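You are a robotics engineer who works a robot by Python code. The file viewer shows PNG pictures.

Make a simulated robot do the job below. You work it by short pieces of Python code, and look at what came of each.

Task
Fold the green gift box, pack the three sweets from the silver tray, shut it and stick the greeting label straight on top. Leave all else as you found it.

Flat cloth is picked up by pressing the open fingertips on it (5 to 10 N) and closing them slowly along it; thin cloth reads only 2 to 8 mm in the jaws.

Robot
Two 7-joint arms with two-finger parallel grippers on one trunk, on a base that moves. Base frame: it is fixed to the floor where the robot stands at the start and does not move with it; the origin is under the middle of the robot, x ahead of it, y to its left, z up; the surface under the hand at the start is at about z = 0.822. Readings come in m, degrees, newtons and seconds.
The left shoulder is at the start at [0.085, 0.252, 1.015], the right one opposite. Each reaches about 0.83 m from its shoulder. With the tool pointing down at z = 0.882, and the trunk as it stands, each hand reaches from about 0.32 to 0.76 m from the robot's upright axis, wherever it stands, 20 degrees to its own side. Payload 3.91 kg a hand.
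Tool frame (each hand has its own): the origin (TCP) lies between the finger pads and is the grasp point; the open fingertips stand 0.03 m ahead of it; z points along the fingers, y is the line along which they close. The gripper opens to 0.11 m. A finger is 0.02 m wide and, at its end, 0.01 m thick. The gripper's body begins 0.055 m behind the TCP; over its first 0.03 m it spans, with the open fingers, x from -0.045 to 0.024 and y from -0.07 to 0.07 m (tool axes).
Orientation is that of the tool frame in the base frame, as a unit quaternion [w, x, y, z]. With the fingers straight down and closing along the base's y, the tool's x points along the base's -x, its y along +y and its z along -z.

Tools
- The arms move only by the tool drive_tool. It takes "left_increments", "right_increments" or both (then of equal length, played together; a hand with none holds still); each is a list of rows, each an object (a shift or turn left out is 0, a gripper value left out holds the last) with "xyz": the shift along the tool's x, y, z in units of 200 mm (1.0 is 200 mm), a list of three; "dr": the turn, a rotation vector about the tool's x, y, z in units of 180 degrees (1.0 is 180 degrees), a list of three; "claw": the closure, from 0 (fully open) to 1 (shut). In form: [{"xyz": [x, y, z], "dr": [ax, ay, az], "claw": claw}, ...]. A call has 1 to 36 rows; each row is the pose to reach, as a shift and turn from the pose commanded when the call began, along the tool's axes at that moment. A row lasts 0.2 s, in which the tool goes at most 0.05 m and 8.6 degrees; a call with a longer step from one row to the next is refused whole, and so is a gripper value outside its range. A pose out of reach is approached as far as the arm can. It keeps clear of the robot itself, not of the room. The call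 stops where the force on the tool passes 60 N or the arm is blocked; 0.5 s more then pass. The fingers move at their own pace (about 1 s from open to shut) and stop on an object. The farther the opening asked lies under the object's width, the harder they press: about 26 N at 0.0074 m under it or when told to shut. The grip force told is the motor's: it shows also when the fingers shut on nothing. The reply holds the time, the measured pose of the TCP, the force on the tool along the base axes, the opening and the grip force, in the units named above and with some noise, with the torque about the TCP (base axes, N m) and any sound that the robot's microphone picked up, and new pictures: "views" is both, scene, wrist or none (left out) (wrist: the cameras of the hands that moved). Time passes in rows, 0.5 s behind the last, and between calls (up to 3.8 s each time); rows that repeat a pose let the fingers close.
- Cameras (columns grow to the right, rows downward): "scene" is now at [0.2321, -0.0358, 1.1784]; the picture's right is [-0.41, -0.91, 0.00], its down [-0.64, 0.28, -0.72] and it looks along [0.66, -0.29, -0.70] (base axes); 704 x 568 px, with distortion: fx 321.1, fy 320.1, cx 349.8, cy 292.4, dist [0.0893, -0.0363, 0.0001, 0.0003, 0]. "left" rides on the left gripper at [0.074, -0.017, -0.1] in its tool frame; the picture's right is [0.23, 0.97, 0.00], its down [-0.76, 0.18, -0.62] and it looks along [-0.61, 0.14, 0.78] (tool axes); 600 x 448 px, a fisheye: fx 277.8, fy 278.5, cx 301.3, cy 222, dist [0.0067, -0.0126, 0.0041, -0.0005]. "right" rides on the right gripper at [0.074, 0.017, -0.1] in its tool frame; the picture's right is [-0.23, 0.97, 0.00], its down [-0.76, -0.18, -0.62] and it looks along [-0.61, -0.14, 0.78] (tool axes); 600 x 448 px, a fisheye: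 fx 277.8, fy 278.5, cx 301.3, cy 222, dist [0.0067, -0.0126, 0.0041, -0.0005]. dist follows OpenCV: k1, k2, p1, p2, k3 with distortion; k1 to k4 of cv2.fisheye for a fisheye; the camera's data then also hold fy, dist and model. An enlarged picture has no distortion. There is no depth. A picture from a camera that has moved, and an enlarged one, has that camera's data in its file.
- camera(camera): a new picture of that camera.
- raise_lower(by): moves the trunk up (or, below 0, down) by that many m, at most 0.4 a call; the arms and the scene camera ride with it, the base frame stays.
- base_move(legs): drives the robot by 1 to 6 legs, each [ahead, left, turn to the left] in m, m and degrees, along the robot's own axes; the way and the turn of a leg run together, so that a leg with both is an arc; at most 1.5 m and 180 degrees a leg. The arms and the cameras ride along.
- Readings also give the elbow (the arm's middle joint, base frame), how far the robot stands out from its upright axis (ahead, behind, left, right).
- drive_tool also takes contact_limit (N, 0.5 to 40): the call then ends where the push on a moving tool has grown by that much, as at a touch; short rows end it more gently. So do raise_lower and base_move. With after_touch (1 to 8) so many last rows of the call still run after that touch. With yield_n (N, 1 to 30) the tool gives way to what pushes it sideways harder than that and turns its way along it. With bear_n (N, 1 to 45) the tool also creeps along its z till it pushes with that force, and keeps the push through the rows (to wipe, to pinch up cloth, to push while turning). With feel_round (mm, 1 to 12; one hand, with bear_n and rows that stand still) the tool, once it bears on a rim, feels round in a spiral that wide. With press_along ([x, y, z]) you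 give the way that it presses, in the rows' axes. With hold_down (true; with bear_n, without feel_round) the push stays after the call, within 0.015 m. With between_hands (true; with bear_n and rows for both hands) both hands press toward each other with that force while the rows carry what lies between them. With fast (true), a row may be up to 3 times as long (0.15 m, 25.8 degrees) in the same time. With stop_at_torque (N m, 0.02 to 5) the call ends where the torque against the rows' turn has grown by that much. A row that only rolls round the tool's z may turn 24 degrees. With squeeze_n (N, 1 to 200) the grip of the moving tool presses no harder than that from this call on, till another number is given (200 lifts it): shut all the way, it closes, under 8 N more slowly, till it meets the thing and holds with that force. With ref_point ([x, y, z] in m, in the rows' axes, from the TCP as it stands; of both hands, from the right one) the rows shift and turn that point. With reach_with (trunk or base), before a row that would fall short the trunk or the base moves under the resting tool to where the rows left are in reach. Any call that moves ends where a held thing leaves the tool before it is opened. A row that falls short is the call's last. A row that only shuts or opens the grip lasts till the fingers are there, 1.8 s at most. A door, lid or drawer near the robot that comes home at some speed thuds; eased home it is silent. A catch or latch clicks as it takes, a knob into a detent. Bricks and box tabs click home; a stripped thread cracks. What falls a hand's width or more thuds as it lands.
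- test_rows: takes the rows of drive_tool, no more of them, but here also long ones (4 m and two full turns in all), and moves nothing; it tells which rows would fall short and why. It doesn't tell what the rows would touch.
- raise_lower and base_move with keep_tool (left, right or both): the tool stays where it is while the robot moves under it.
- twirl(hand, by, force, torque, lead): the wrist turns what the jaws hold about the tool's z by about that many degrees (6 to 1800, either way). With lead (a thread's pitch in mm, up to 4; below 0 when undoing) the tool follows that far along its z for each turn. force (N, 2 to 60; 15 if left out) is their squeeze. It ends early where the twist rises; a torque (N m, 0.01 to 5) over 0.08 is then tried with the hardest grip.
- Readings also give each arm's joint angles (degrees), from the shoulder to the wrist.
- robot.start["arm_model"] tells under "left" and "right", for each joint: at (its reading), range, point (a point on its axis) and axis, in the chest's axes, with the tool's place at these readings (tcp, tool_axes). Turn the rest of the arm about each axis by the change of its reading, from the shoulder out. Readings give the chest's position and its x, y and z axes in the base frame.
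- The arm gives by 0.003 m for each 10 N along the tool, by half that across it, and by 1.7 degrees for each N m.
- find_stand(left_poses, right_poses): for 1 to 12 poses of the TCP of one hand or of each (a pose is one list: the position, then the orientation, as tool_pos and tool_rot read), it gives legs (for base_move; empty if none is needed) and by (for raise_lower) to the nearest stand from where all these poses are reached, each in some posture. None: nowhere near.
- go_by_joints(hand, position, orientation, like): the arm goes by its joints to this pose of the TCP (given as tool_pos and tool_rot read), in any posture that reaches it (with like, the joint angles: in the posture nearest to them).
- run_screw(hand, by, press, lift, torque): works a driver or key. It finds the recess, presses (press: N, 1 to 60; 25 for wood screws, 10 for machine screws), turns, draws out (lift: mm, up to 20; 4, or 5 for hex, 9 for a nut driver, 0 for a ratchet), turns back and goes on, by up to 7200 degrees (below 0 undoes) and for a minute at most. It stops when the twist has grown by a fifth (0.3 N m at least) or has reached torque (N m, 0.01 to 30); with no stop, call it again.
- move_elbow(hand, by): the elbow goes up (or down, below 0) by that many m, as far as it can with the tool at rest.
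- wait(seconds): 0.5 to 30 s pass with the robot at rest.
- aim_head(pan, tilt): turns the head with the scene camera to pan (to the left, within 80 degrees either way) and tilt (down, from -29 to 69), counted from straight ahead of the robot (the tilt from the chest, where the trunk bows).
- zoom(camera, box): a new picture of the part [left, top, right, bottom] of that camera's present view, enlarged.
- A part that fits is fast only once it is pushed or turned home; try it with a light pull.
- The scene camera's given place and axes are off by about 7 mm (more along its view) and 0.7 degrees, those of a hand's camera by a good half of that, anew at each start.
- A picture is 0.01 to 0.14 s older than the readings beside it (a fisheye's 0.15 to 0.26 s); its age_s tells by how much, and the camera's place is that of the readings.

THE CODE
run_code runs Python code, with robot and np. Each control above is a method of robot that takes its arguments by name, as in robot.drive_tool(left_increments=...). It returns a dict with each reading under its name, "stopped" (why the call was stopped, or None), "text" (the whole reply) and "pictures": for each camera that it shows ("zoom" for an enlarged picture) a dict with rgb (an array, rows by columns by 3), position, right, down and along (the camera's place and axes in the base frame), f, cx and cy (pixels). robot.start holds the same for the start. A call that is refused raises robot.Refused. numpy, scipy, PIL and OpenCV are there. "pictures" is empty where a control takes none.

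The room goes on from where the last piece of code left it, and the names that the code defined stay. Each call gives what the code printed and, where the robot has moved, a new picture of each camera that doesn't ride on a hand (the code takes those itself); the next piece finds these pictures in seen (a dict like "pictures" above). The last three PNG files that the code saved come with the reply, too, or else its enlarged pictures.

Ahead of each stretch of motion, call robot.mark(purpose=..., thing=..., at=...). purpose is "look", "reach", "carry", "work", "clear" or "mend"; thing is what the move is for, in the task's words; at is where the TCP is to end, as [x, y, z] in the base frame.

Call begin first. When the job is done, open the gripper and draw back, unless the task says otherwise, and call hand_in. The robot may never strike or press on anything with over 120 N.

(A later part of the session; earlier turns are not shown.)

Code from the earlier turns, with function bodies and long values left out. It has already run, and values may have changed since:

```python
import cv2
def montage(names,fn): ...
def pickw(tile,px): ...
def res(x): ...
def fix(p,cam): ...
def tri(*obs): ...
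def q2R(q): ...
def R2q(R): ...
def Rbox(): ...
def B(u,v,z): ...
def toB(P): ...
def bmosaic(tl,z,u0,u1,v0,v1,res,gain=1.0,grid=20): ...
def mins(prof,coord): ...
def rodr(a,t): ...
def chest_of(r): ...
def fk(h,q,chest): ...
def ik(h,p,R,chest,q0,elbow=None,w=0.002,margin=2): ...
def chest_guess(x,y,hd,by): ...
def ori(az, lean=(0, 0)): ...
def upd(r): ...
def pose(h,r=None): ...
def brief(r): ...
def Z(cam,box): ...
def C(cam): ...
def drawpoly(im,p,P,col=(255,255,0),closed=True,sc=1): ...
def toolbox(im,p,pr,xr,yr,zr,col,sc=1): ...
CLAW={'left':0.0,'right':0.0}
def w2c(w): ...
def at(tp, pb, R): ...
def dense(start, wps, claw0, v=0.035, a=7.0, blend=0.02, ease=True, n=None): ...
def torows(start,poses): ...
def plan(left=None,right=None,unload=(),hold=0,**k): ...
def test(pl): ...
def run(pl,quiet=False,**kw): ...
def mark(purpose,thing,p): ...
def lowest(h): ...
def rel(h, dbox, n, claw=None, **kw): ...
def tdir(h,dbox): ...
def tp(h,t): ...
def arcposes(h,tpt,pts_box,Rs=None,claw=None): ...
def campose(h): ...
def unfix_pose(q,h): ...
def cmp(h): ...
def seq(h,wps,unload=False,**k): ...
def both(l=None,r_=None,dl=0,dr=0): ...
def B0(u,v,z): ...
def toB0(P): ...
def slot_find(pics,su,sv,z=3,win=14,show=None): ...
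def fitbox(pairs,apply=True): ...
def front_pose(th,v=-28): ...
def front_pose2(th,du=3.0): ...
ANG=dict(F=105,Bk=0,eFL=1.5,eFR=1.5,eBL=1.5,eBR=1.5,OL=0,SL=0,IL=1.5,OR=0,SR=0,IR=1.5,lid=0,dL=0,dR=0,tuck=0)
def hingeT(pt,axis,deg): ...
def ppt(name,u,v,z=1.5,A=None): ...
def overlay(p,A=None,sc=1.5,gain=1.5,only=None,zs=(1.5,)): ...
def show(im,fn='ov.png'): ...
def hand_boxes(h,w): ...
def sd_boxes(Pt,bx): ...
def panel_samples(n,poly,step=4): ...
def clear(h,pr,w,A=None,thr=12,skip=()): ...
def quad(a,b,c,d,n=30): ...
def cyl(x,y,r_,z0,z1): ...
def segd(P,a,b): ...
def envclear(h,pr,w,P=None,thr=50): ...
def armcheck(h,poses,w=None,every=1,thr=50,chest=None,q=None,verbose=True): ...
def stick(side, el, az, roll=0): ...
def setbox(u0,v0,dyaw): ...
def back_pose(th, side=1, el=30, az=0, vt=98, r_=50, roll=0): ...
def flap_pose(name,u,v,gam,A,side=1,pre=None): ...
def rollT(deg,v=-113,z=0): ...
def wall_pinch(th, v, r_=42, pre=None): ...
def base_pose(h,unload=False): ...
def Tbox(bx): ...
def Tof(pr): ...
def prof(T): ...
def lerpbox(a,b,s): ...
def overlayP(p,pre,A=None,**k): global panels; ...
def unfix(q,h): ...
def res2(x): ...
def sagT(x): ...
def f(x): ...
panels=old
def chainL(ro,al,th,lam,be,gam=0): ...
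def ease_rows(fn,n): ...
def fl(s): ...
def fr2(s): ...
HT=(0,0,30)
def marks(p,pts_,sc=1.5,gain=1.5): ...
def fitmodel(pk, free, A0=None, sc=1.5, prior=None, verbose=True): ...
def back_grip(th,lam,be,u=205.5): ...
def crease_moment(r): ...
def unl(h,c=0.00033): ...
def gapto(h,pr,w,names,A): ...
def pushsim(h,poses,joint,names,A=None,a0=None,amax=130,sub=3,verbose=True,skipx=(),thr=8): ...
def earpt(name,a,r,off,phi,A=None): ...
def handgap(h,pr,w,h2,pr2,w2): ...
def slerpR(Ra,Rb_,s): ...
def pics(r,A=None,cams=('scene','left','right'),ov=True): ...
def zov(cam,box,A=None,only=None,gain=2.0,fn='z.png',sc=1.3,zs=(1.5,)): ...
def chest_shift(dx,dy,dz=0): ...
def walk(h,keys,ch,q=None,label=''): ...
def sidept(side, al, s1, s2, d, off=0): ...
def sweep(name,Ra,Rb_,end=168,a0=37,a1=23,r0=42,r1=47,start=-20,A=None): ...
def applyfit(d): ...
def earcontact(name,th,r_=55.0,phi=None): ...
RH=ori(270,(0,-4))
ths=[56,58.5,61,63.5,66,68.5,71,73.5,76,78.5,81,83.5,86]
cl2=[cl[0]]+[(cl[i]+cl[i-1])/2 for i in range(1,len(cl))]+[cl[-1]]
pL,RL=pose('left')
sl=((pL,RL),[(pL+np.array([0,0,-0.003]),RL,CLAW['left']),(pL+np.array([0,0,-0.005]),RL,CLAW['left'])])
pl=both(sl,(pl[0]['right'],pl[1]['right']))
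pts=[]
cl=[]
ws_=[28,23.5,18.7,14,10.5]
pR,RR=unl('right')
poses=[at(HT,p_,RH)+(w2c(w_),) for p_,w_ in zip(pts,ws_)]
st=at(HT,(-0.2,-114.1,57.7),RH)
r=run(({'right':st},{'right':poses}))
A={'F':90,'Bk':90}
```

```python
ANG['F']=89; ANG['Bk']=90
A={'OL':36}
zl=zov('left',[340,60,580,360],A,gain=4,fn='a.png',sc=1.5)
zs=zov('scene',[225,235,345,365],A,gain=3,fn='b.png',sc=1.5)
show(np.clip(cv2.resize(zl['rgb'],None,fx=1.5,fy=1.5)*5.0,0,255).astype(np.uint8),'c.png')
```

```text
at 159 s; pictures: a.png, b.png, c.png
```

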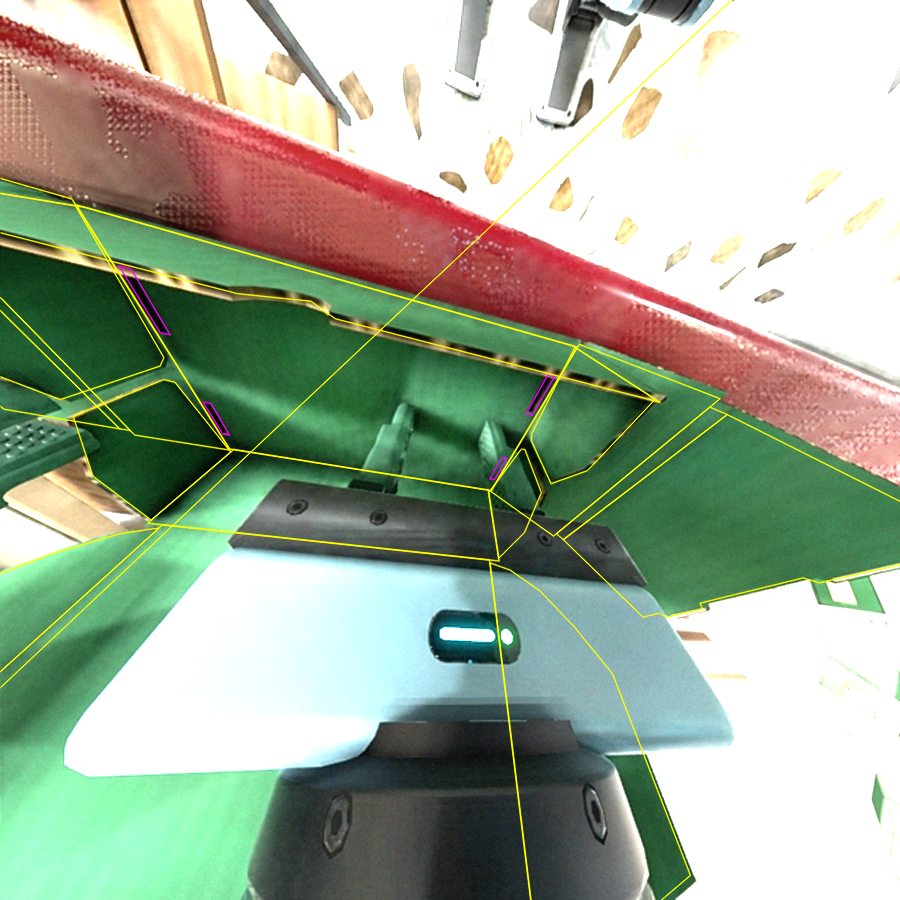

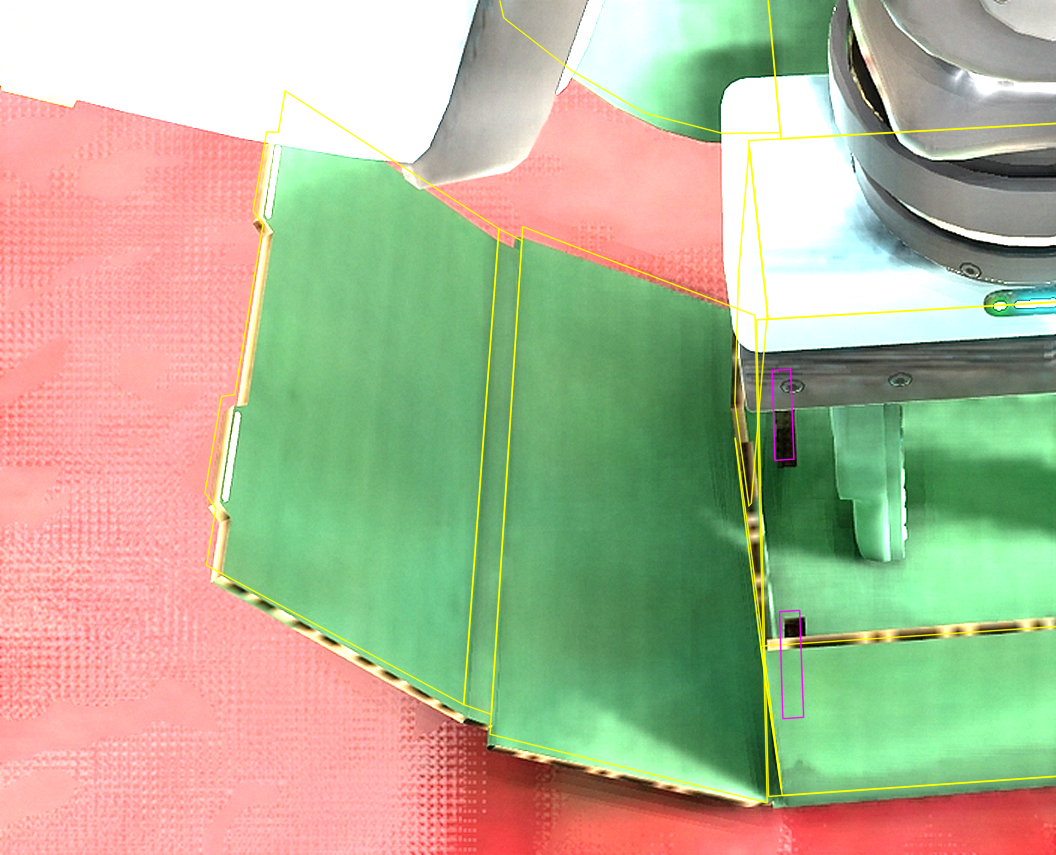

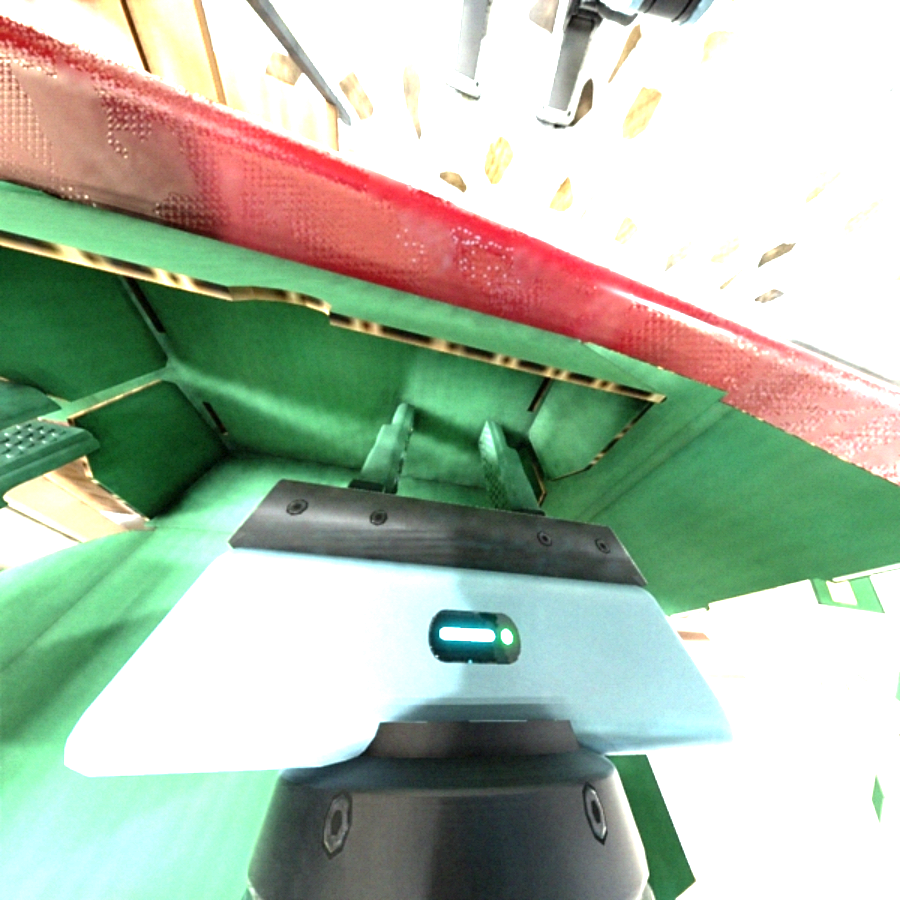

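```python
ANG['OL']=35; ANG['eFL']=86; ANG['eBL']=85
def sweepgap(A,fl):
    Pn=panels(A); S=(panel_samples('IL',Pn['IL'][1])@Pn['IL'][0].T)[:,:3]; Q=(panel_samples(fl,Pn[fl][1])@Pn[fl][0].T)[:,:3]
    from scipy.spatial import cKDTree
    return cKDTree(Q).query(S)[0].min()
for dL in (18,8,3,0): print(dL,[round(sweepgap({'OL':al,'SL':f,'IL':f,'dL':dL,'Bk':88},'dL'),1) for al,f in ((45,10),(55,10),(60,11),(65,12),(70,14),(80,18),(88,25))])
R1=ori(180,(-20,22)); R2=ori(180,(-5,38))
stL=unl('left')
def IT(w): return (0,-(w/2+5)*YS,30)
YS=np.sign((Rbox().T@ori(180))[1,1]); print('tool y along v:',YS)
wl=[at(HT,(0,56,45),ori(180,(-5,2)))+(w2c(20),0.03), at(HT,(6,85,98),ori(180,(-12,10)))+(1.0,0.04), at(HT,(34,140,125),R1)+(1.0,0.035), at(HT,(67,146,126),R1)+(1.0,0.012),
    at(HT,(40,165,128),R1)+(1.0,0.03), at(HT,(0,222,124),R2)+(w2c(20),0.04), at(IT(48),(-4,226,92),R2)+(w2c(48),0.03)]
sl=seq('left',wl,unload=True,blend=0.008)
o=pushsim('left',sl[1],'OL',['IL'],thr=12)
armcheck('left',sl[1],every=3,thr=60); test(both(sl))
```

```text
18 [np.float64(36.9), np.float64(14.3), np.float64(1.4), np.float64(1.3), np.float64(0.6), np.float64(1.2), np.float64(2.2)]
8 [np.float64(34.8), np.float64(12.3), np.float64(2.4), np.float64(2.4), np.float64(2.8), np.float64(3.5), np.float64(4.0)]
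3 [np.float64(35.0), np.float64(13.6), np.float64(7.0), np.float64(5.9), np.float64(5.3), np.float64(5.1), np.float64(4.9)]
0 [np.float64(35.6), np.float64(15.3), np.float64(9.6), np.float64(7.9), np.float64(6.9), np.float64(6.0), np.float64(5.5)]
tool y along v: 1.0
0 tip [-0. 54. 13.] w 41 OL 35  {'base:f+': 8.6, 'table:f+': 11.5}
1 tip [ 0. 57. 41.] w 22 OL 35  {}
2 tip [ 3. 72. 74.] w 9 OL 35  {}
3 tip [ 10.  92. 101.] w 0 OL 35  {}
4 tip [ 23. 117. 114.] w 0 OL 35  {}
5 tip [ 35. 139. 125.] w 0 OL 35  {'dL:f+': 4.8}
6 tip [ 47. 142. 125.] w 0 OL 35  {'dL:f+': -4.5}
7 tip [ 58. 144. 126.] w 0 OL 35  {'dL:F-': -6.5}
8 tip [ 62. 150. 126.] w 0 OL 35  {'dL:F-': -8.5}
9 tip [ 40. 166. 128.] w 0 OL 35  {'dL:f-': 0.6}
10 tip [ 27. 183. 126.] w 7 OL 35  {}
11 tip [ 15. 201. 125.] w 13 OL 35  {}
12 tip [  2. 219. 124.] w 19 OL 35  {}
13 tip [ -1. 233. 103.] w 32 OL 35  {}
14 tip [ -3. 244.  83.] w 43 OL 35  {}
15 tip [ -3. 249.  74.] w 48 OL 35  {}
0 [ 134.   -0. -112.   87.  101.  -68.   80.] err 0.000 0.0 el [0.4  0.02 1.15] {}
3 [ 142.   15. -107.  103.   97.  -62.   84.] err 0.000 0.0 el [0.38 0.11 1.2 ] {}
6 [ 141.   29. -107.  108.   91.  -52.   78.] err 0.000 0.0 el [0.36 0.18 1.19] {}
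9 [ 142.   34. -107.  111.   91.  -53.   76.] err 0.000 0.0 el [0.35 0.21 1.19] {}
12 [132.  50. -99. 111. 114. -53.  52.] err 0.000 0.0 el [0.31 0.28 1.13] {}
15 [ 127.   54. -101.  112.  113.  -50.   45.] err 0.000 0.0 el [0.29 0.3  1.11] {}
16 rows: every row is in reach
at 159 s; pictures: scene
```

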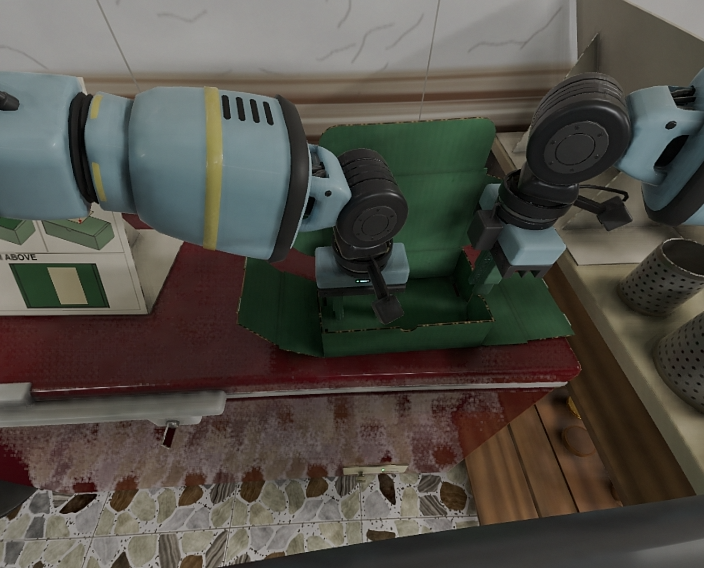

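```python
wl=[at(HT,(0,56,45),ori(180,(-5,2)))+(w2c(20),0.03), at(HT,(6,85,98),ori(180,(-12,10)))+(1.0,0.04), at(HT,(34,140,125),R1)+(1.0,0.035), at(HT,(66,145,126),R1)+(1.0,0.01)]
sl=seq('left',wl,unload=True,blend=0.008)
pR,RR=pose('right'); sr=((pR,RR),[(pR+np.array([0,0,-0.0005]),RR,w2c(14.5))])
pl=both(sl,sr)
mark('work','green gift box: left dust flap out of the inner wall\'s way',pl[1]['left'][-1][0])
r=run(pl); print(tp('right',HT))
A={'F':88,'Bk':88,'dL':-4}
zr=zov('right',[200,120,420,330],A,gain=2.5,fn='a.png',sc=1.5)
PP=pics(r,A,cams=('scene','left'))
```

```text
t 163.5 stopped: None
left box [ 57.  156.8 151.4] F [-0.4 -0.4 -0.3] M [-0.01  0.07  0.01] w 0.0 18.5 q [ 140.   29. -106.  103.   93.  -53.   73.] el [0.37 0.18 1.18]
right box [  -0.5 -115.9   83.8] F [-0.7 -0.3 16.2] M [-0.01 -0.   -0.02] w 0.0122 0.0 q [128.  53. -98. 114.  94. -82. -27.] el [ 0.29 -0.7   1.12]
["left joints allow a turn about the tool's z of: [240.0, -100.0]", "right joints allow a turn about the tool's z of: [200.0, -140.0]"]
[  -0.1563 -113.8761   53.8721]
at 164 s; pictures: scene, a.png, scene.png, left.png
```

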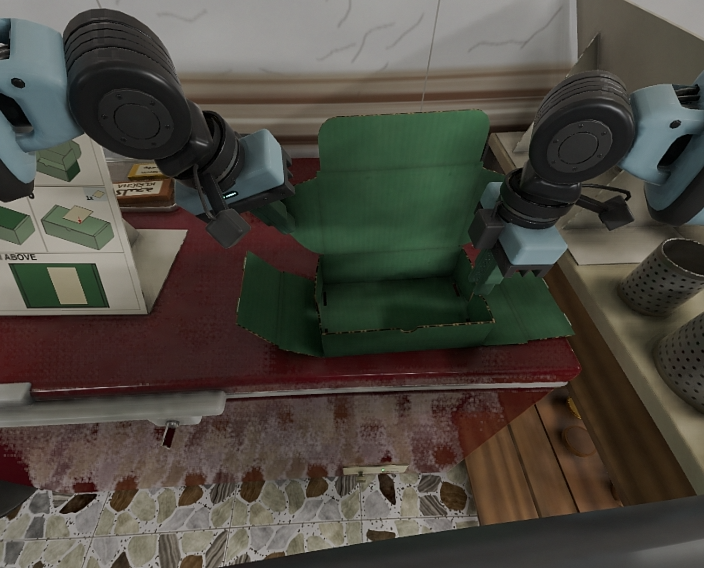

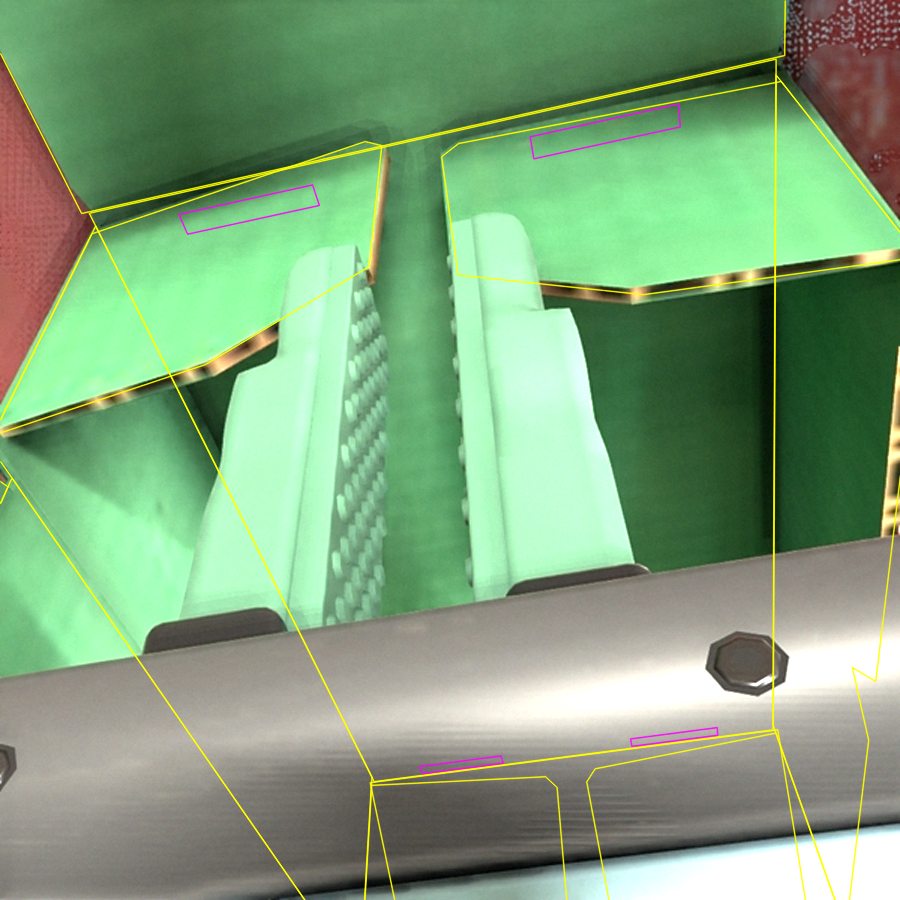

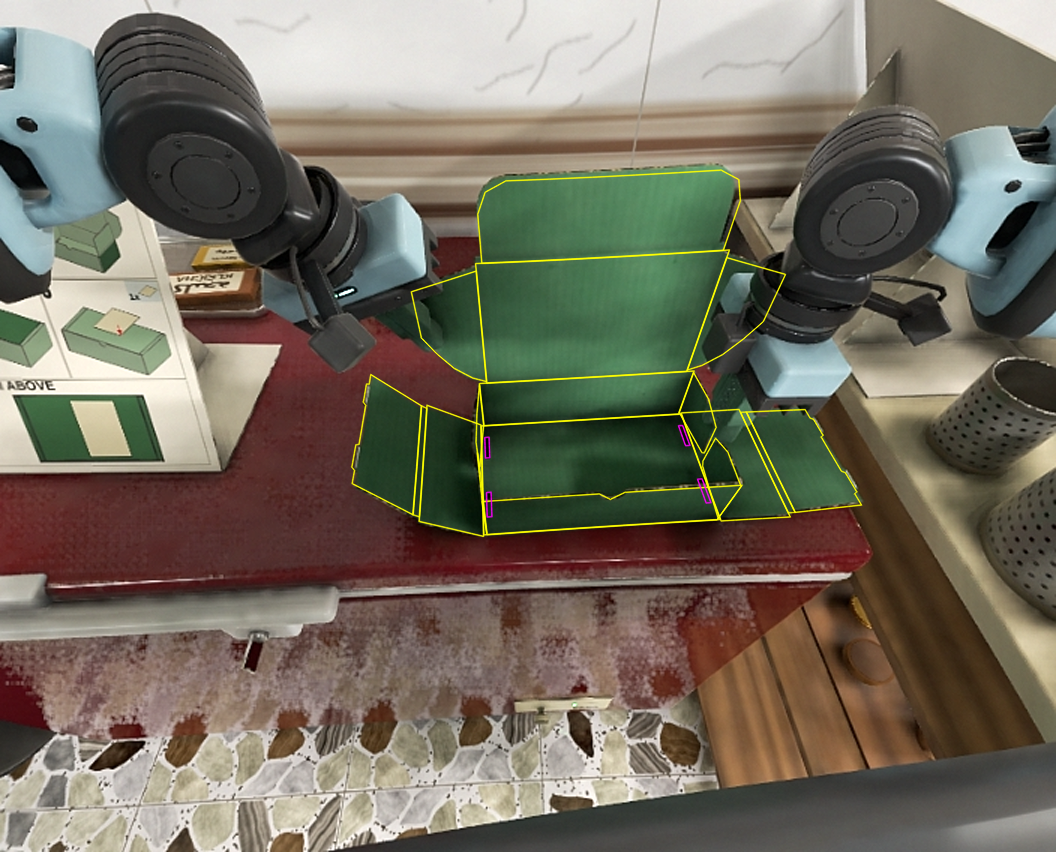

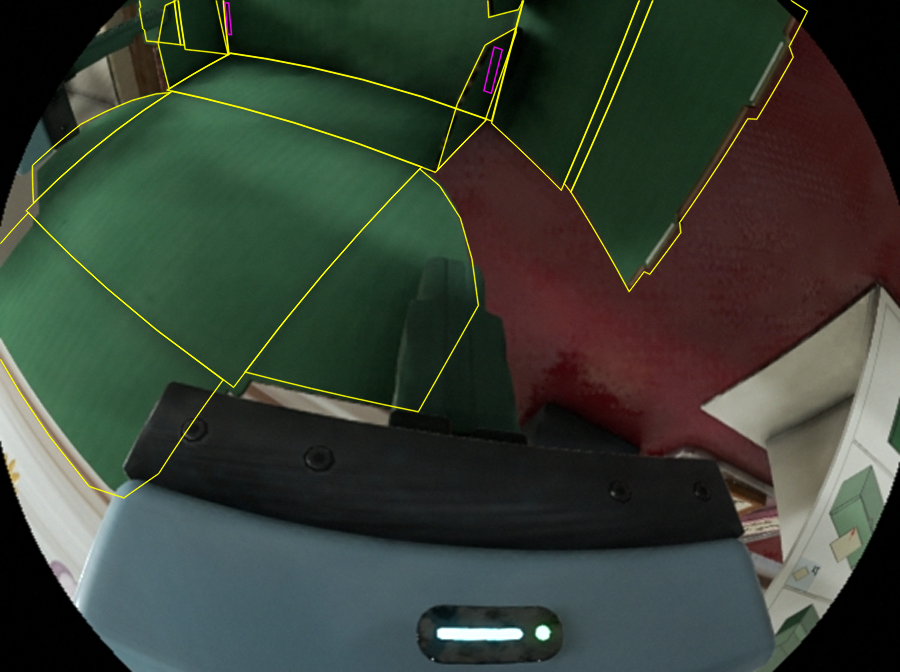

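```python
A={'F':88,'Bk':87.5,'lid':-2.5,'dL':2}
zl=zov('left',[130,90,350,300],A,gain=3,fn='a.png',sc=1.5)
zs=zov('scene',[260,100,400,270],A,gain=2.5,fn='b.png',sc=1.5)
```

```text
at 164 s; pictures: a.png, b.png
```

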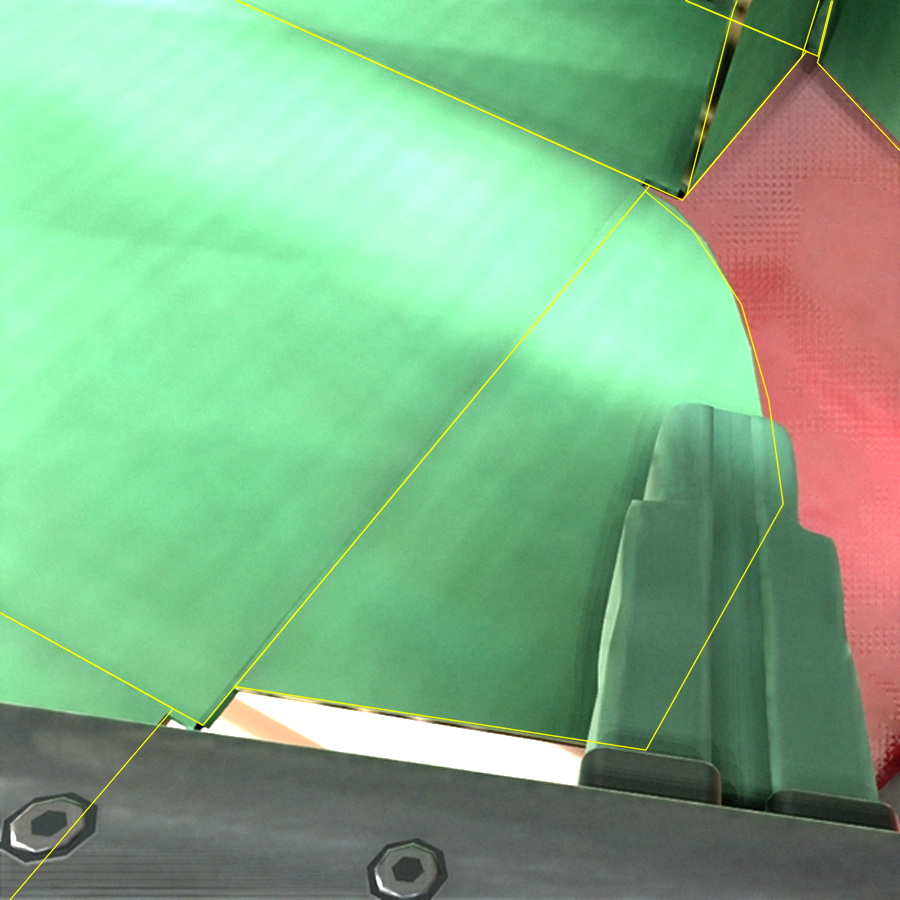

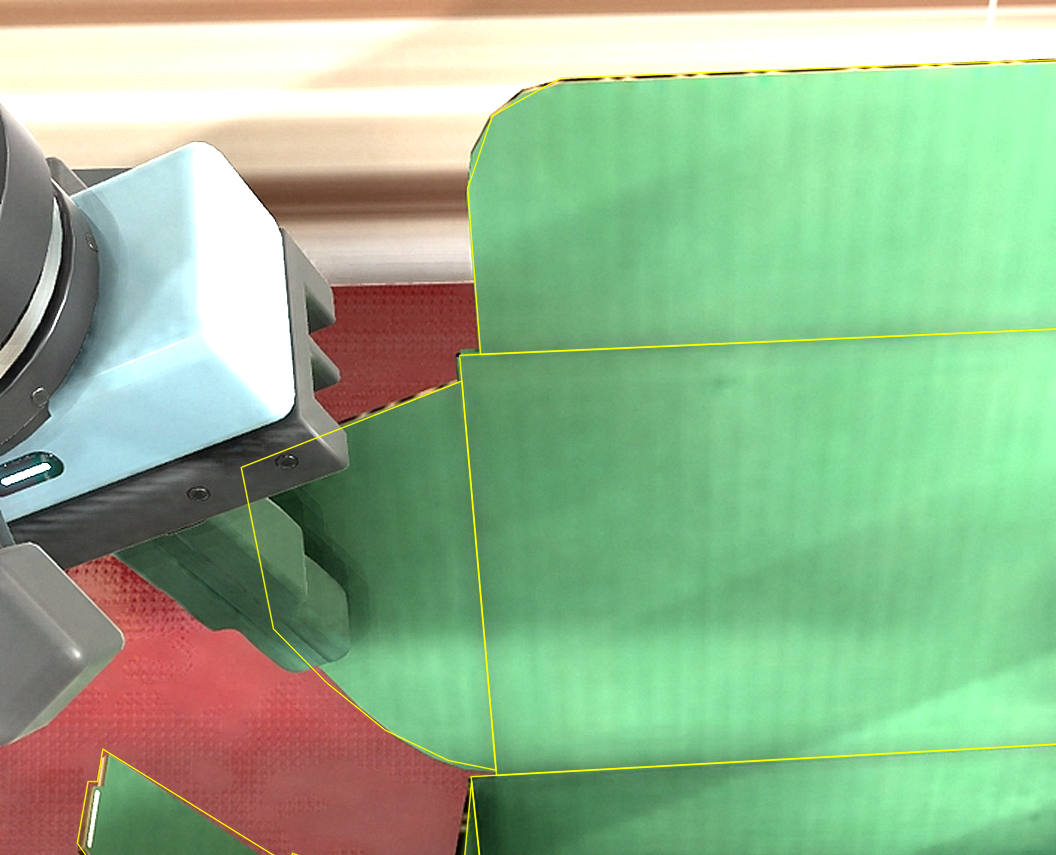

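```python
ANG.update({'F':88,'Bk':88,'lid':0,'dL':2})
wl=[at(HT,(71,145,126),R1)+(1.0,0.005), at(HT,(40,165,128),R1)+(1.0,0.03), at(HT,(0,222,124),R2)+(w2c(20),0.04), at(IT(48),(-4,222,88),R2)+(w2c(48),0.03)]
pl=plan(left=wl,blend=0.006)
o=pushsim('left',pl[1]['left'],'OL',['IL'],thr=12)
mark('reach','green gift box: left side wall',pl[1]['left'][-1][0])
r=run(pl)
PP=pics(r,None,cams=('scene','left'))
zs=zov('scene',[225,130,385,370],None,gain=2.5,fn='b.png',sc=1.5)
```

```text
0 tip [ 69. 145. 126.] w 0 OL 35  {'dL:f+': -6.0}
1 tip [ 57. 154. 127.] w 0 OL 35  {'dL:f+': 1.6}
2 tip [ 37. 170. 128.] w 2 OL 35  {}
3 tip [ 25. 187. 126.] w 8 OL 35  {}
4 tip [ 13. 204. 125.] w 14 OL 35  {}
5 tip [  1. 221. 123.] w 20 OL 35  {}
6 tip [ -1. 232. 100.] w 33 OL 35  {}
7 tip [ -3. 241.  79.] w 43 OL 35  {}
8 tip [ -3. 245.  70.] w 48 OL 35  {}
t 165.8 stopped: None
left box [ -3.9 264.5  93.1] F [ 0.5  1.  -0.1] M [-0.01  0.01 -0.02] w 0.0477 0.1 q [ 129.   54. -104.  112.  114.  -48.   45.] el [0.29 0.3  1.11]
right box [  -0.6 -116.1   83.6] F [-1.2 -0.8 15.2] M [ 0.03  0.02 -0.05] w 0.0123 0.0 q [129.  53. -98. 114.  95. -83. -27.] el [ 0.29 -0.71  1.11]
["left joints allow a turn about the tool's z of: [220.0, -160.0]"]
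at 166 s; pictures: scene, scene.png, left.png, b.png
```

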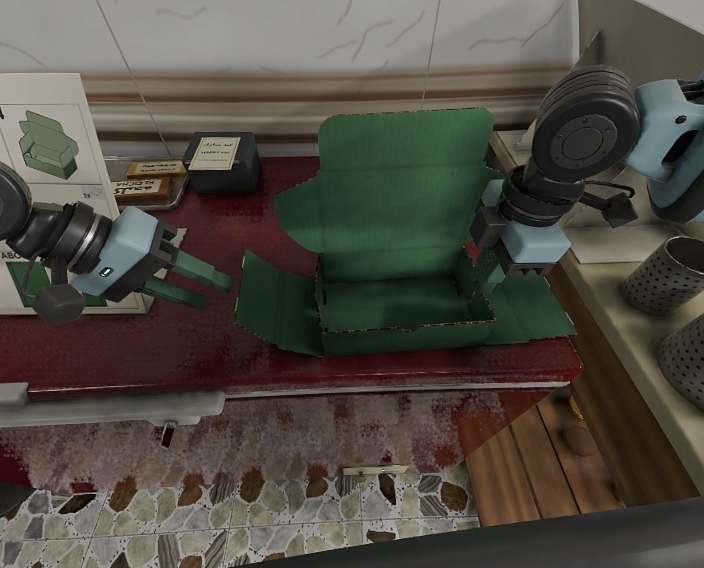

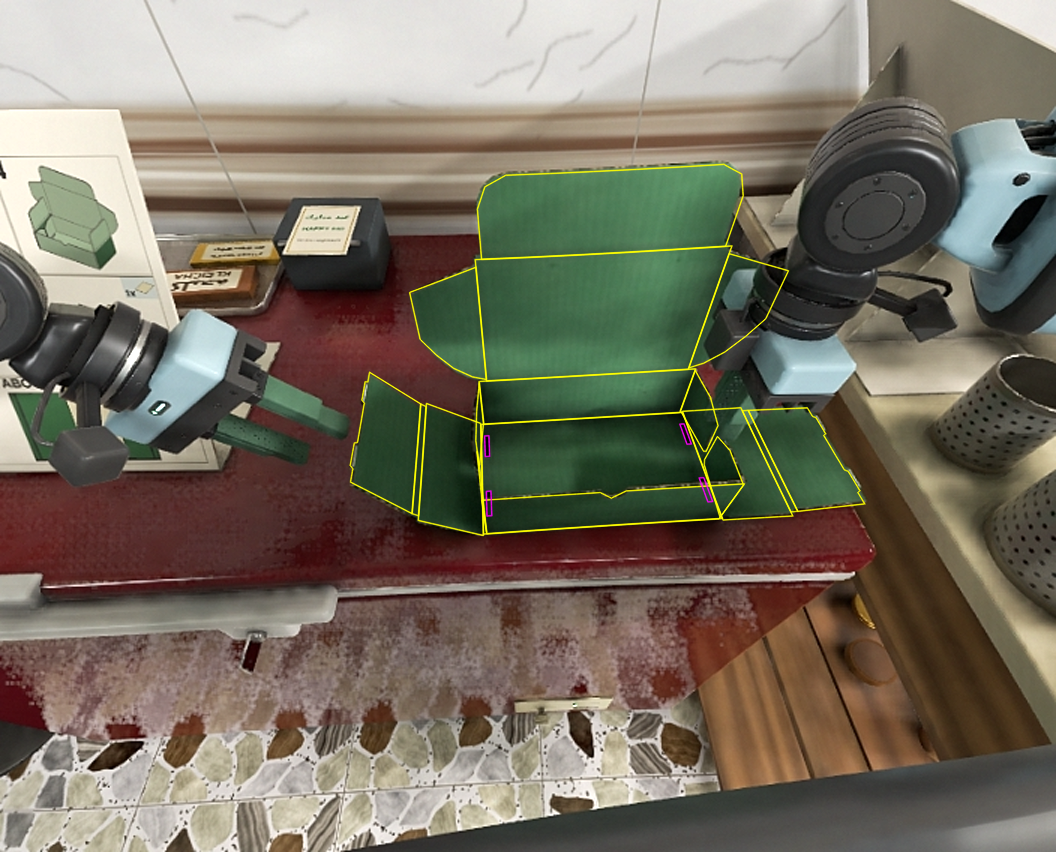

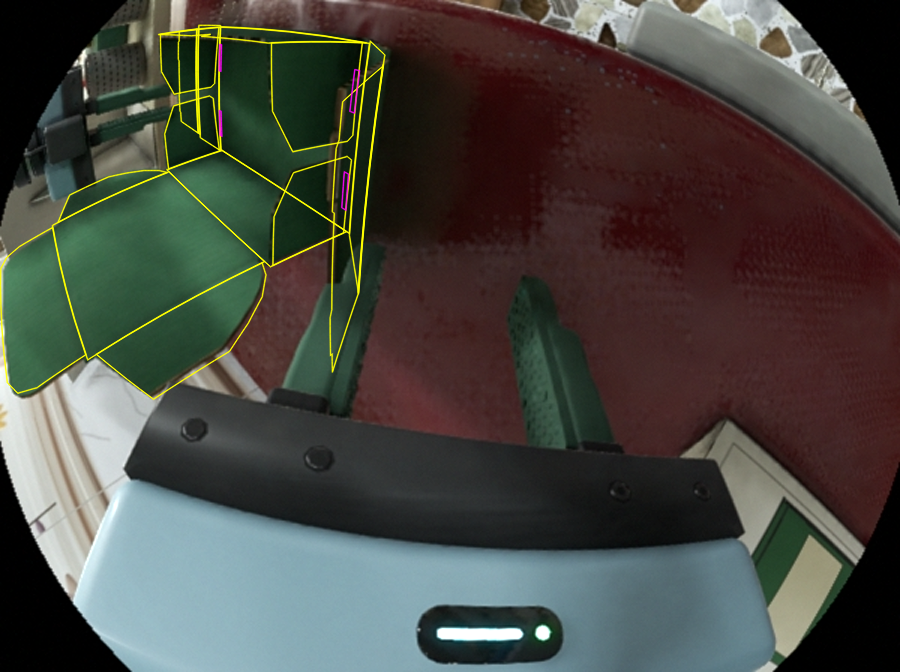

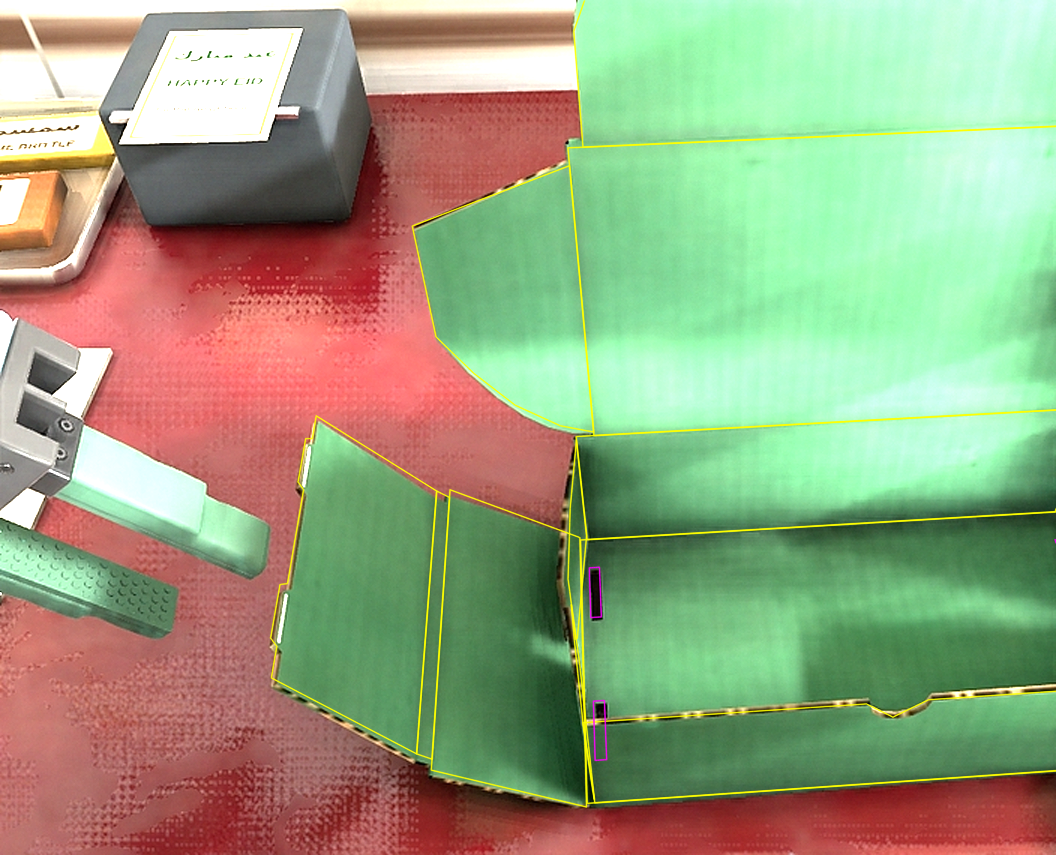

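```python
ANG['eFL']=84; ANG['eBL']=83
def rollkeys(side,u0=-4,lu=-4,W=57,first=((35,18,48,38),(48,20,48,38),(62,24,48,36),(75,30,48,34),(85,38,48,32),(89,52,48,30),(89.5,68,47,27),(89.5,84,45,22)),last=((192,44,16,118.5),(206,44,11,117),(220,45,6,116),(235,46,2,115.5),(248,46,0,115.3)),az=180):
    out=[]; n='L' if side>0 else 'R'
    for al,f,d,lam in first:
        be=al+f; dl=np.radians(abs(180-be-lam)); off=max(0,5*np.sin(dl)-1.2*(180-be>lam)*np.sin(dl))
        P=sidept(side,al,f/2,f/2,d,off); R=ori(az,(lu,side*lam))
        out.append(at((0,-side*(W/2+5),30),(u0,P[1],P[2]),R)+(w2c(W),{'O'+n:al,'S'+n:f/2,'I'+n:f/2}))
    for be,d,lam,vo in last:
        f=be-90; P=sidept(side,90,f/2,f/2,d,0); w=min(W,(vo-abs(P[1]))/np.cos(np.radians(lam))); R=ori(az,(lu,side*lam))
        out.append(at((0,-side*w/2,30),(u0,P[1],P[2]),R)+(w2c(w),{'O'+n:90,'S'+n:f/2,'I'+n:f/2}))
    return out
K=rollkeys(1)
for p_,R_,c_,A_ in K:
    w_=110*(1-c_); I_=toB(p_+R_@np.array([0,-w_/2,30])/1000); O_=toB(p_+R_@np.array([0,w_/2,30])/1000)
    print({k:round(v) for k,v in A_.items()},'w %.1f'%w_,'I',I_.round(0),'O',O_.round(0),clear('left',(p_,R_),w_,{**A_,'eFL':90,'eBL':90},thr=8))
armcheck('left',[k[:3] for k in K],every=3,thr=60)
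print(handgap('left',K[7],57,'right',pose('right'),12))
```

```text
{'OL': 35, 'SL': 9, 'IL': 9} w 57.0 I [ -4. 209.  76.] O [ -3. 254.  41.] {'IL:f-': -1.3}
{'OL': 48, 'SL': 10, 'IL': 10} w 57.0 I [ -4. 187.  95.] O [ -3. 232.  60.] {'IL:f-': -0.6}
{'OL': 62, 'SL': 12, 'IL': 12} w 57.0 I [ -4. 158. 110.] O [ -3. 204.  77.] {'IL:f-': -0.5}
{'OL': 75, 'SL': 15, 'IL': 15} w 57.0 I [ -4. 126. 116.] O [ -3. 173.  84.] {'IL:f-': -0.8}
{'OL': 85, 'SL': 19, 'IL': 19} w 57.0 I [ -4.  98. 112.] O [ -3. 146.  82.] {'IL:f-': -0.9}
{'OL': 89, 'SL': 26, 'IL': 26} w 57.0 I [ -4.  80. 102.] O [ -3. 129.  74.] {'IL:f-': -0.6}
{'OL': 90, 'SL': 34, 'IL': 34} w 57.0 I [-4. 72. 90.] O [ -3. 123.  64.] {'OL:f+': 7.5, 'SL:f+': 7.8, 'IL:f-': -0.4}
{'OL': 90, 'SL': 42, 'IL': 42} w 57.0 I [-4. 70. 78.] O [ -3. 123.  57.] {'OL:f+': 7.3, 'IL:f-': -0.5}
{'OL': 90, 'SL': 51, 'IL': 51} w 55.8 I [-4. 65. 63.] O [ -3. 119.  48.] {'eFL:f+': 7.0, 'eBL:f+': 7.1, 'OL:f+': 3.9, 'IL:f-': -0.5}
{'OL': 90, 'SL': 58, 'IL': 58} w 50.4 I [-4. 67. 52.] O [ -4. 117.  43.] {'eFL:f+': 5.4, 'eBL:f+': 5.6, 'OL:f+': 2.2, 'SL:f+': 6.7, 'IL:f-': -0.4}
{'OL': 90, 'SL': 65, 'IL': 65} w 44.4 I [-4. 72. 42.] O [ -4. 116.  37.] {'eFL:f+': 4.6, 'eBL:f+': 4.5, 'OL:f+': 1.2, 'SL:F+': 4.3, 'IL:f-': 0.2}
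{'OL': 90, 'SL': 72, 'IL': 72} w 36.1 I [-4. 79. 32.] O [ -4. 116.  31.] {'eFL:f+': 4.0, 'eBL:f+': 4.1, 'OL:f+': 0.8, 'SL:F+': 1.9, 'IL:f-': 0.4}
{'OL': 90, 'SL': 79, 'IL': 79} w 27.1 I [-4. 88. 26.] O [ -4. 115.  26.] {'eFL:f+': 3.8, 'eBL:f+': 3.8, 'OL:f+': 0.5, 'SL:F+': 0.5, 'IL:f-': 0.5}
0 [ 128.   51. -104.  111.  113.  -47.   46.] err 0.000 0.0 el [0.3  0.29 1.11] {}
3 [ 135.   37. -104.  110.  110.  -48.   63.] err 0.000 0.0 el [0.35 0.23 1.15] {}
6 [ 136.   24. -107.  105.  106.  -49.   72.] err 0.000 0.0 el [0.38 0.16 1.16] {}
9 [ 139.   12. -112.   99.  105.  -59.   78.] err 0.000 0.0 el [0.39 0.09 1.18] {}
12 [ 140.    6. -116.   94.  105.  -65.   79.] err 0.000 0.0 el [0.39 0.05 1.18] {}
('F-', 147, 198)
at 166 s; pictures: none, as the robot has not moved
```

```python
pl=plan(left=[k[:3]+(0.014,) for k in K[:7]],blend=0.01); print(len(pl[1]['left']))
mark('work','green gift box: roll the left side wall over the ears',pl[1]['left'][-1][0])
r=run(pl)
A={**K[6][3],'eFL':90,'eBL':90}
PP=pics(r,A,cams=('scene','left'))
zl=zov('left',[150,20,450,280],A,gain=3,fn='a.png',sc=1.5)
```

```text
14
t 168.9 stopped: None
left box [ -5.7 111.6 104.4] F [0.4 1.8 1.9] M [-0.09  0.01  0.  ] w 0.0564 0.0 q [ 136.   25. -107.  105.  106.  -50.   72.] el [0.38 0.16 1.16]
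right box [  -0.5 -116.2   83.5] F [-1.6 -0.6 15.3] M [ 0.06  0.04 -0.04] w 0.0117 0.1 q [129.  53. -98. 114.  95. -83. -27.] el [ 0.29 -0.7   1.11]
["left joints allow a turn about the tool's z of: [240.0, -140.0]"]
at 169 s; pictures: scene, scene.png, left.png, a.png
```

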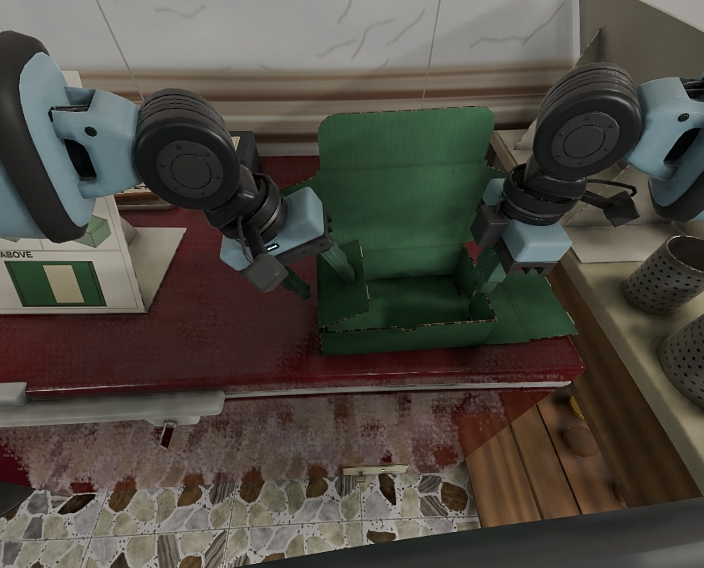

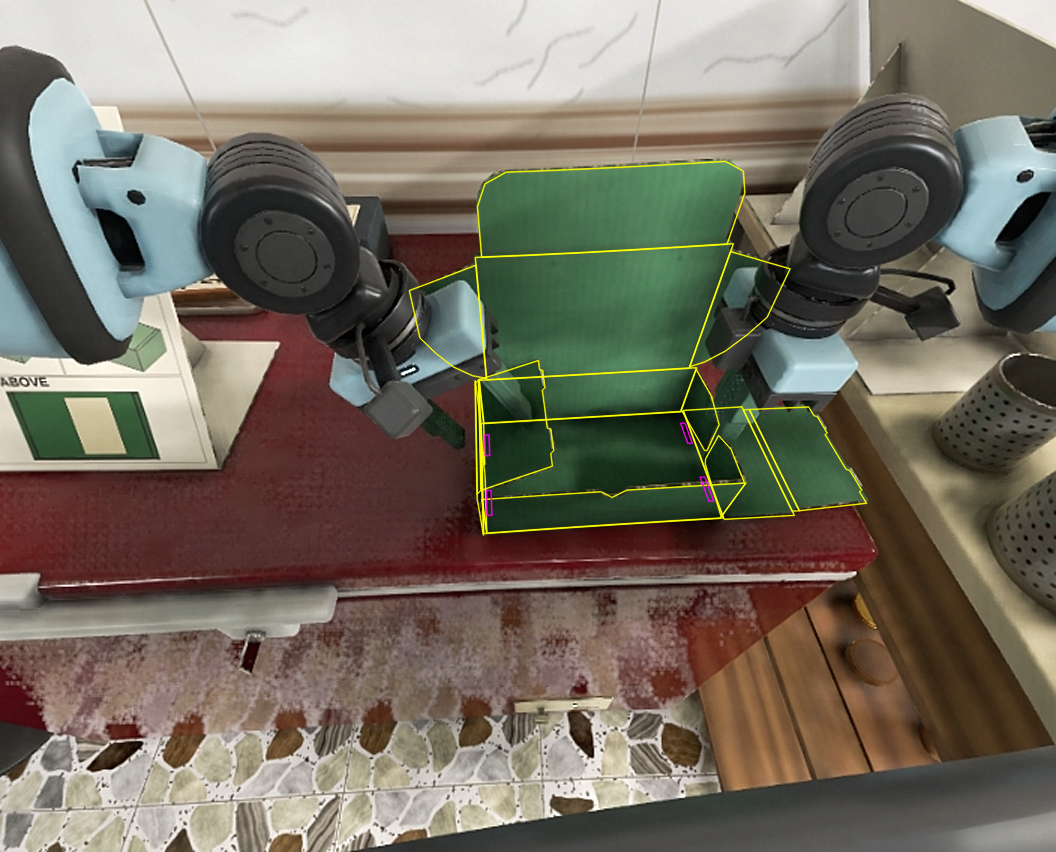

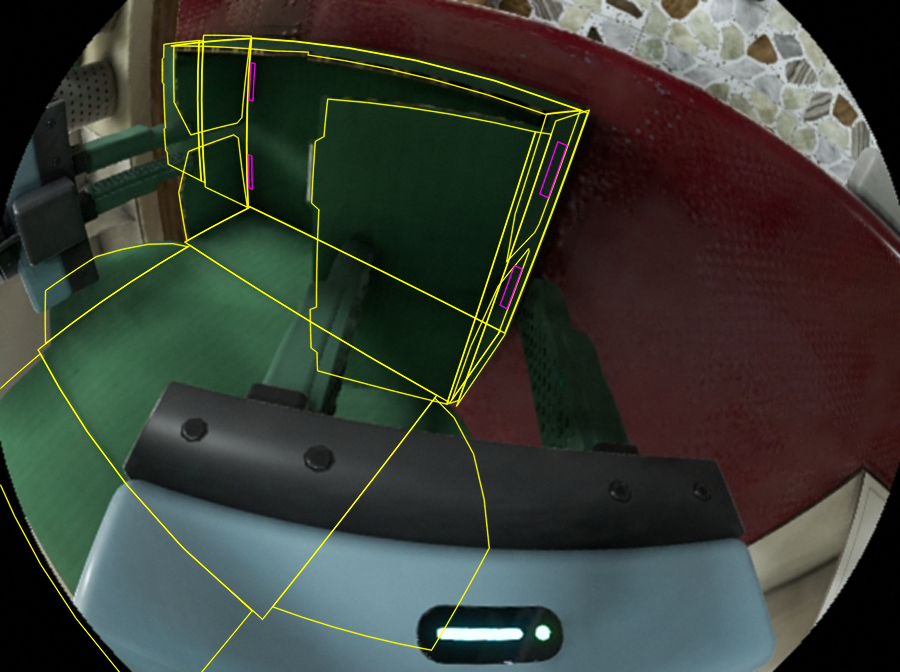

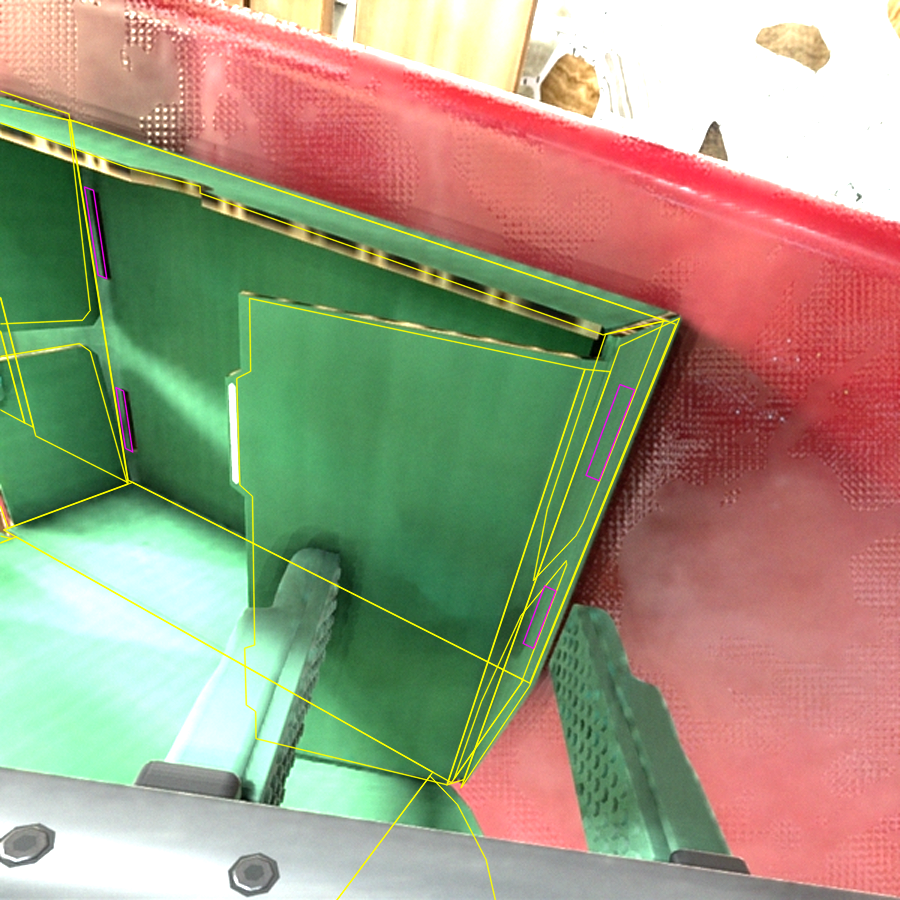

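```python
pl=plan(left=[k[:3]+(0.011,) for k in K[7:]],blend=0.008)
D=pl[1]['left']
# hold the jaws back by half a row, as they lead the arm
cs=[CLAW['left']]+[d[2] for d in D]; D=[(d[0],d[1],(cs[i]+cs[i+1])/2) for i,d in enumerate(D)]; D.append((D[-1][0],D[-1][1],cs[-1]))
ws_=np.array([110*(1-d[2]) for d in D]); print(ws_.round(1))
def steps3(D,c0):
    out=[];last=c0
    for i,d in enumerate(D):
        if abs(d[2]-last)*110>=3.1: last=d[2]
        out.append((d[0],d[1],last))
    return out
D=steps3(D,CLAW['left']); print([round(110*(1-d[2]),1) for d in D])
mark('work','green gift box: roll the left side wall over the ears',D[-1][0])
r=run((pl[0],{'left':D}))
A={**K[-1][3],'eFL':90,'eBL':90}
PP=pics(r,A,cams=('scene',))
zl=zov('left',[170,60,430,300],A,gain=3.5,fn='a.png',sc=1.5)
zs=zov('scene',[280,240,400,365],A,gain=3.5,fn='b.png',sc=1.5)
```

```text
[57.  56.8 56.1 52.3 44.9 36.3 29.5 27.1]
[57.0, 57.0, 57.0, 52.3, 44.9, 36.3, 29.5, 29.5]
t 170.7 stopped: None
left box [ -7.4 101.3  55.8] F [ 0.8 -2.3  1.8] M [-0.09  0.01  0.05] w 0.03 0.7 q [ 140.    6. -115.   95.  104.  -66.   80.] el [0.39 0.05 1.18]
right box [  -0.6 -116.3   83.5] F [-0.8 -1.  15.3] M [ 0.    0.   -0.03] w 0.0117 0.1 q [129.  53. -98. 114.  95. -83. -27.] el [ 0.29 -0.7   1.11]
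["left joints allow a turn about the tool's z of: [250.0, -110.0]"]
at 171 s; pictures: scene, scene.png, a.png, b.png
```

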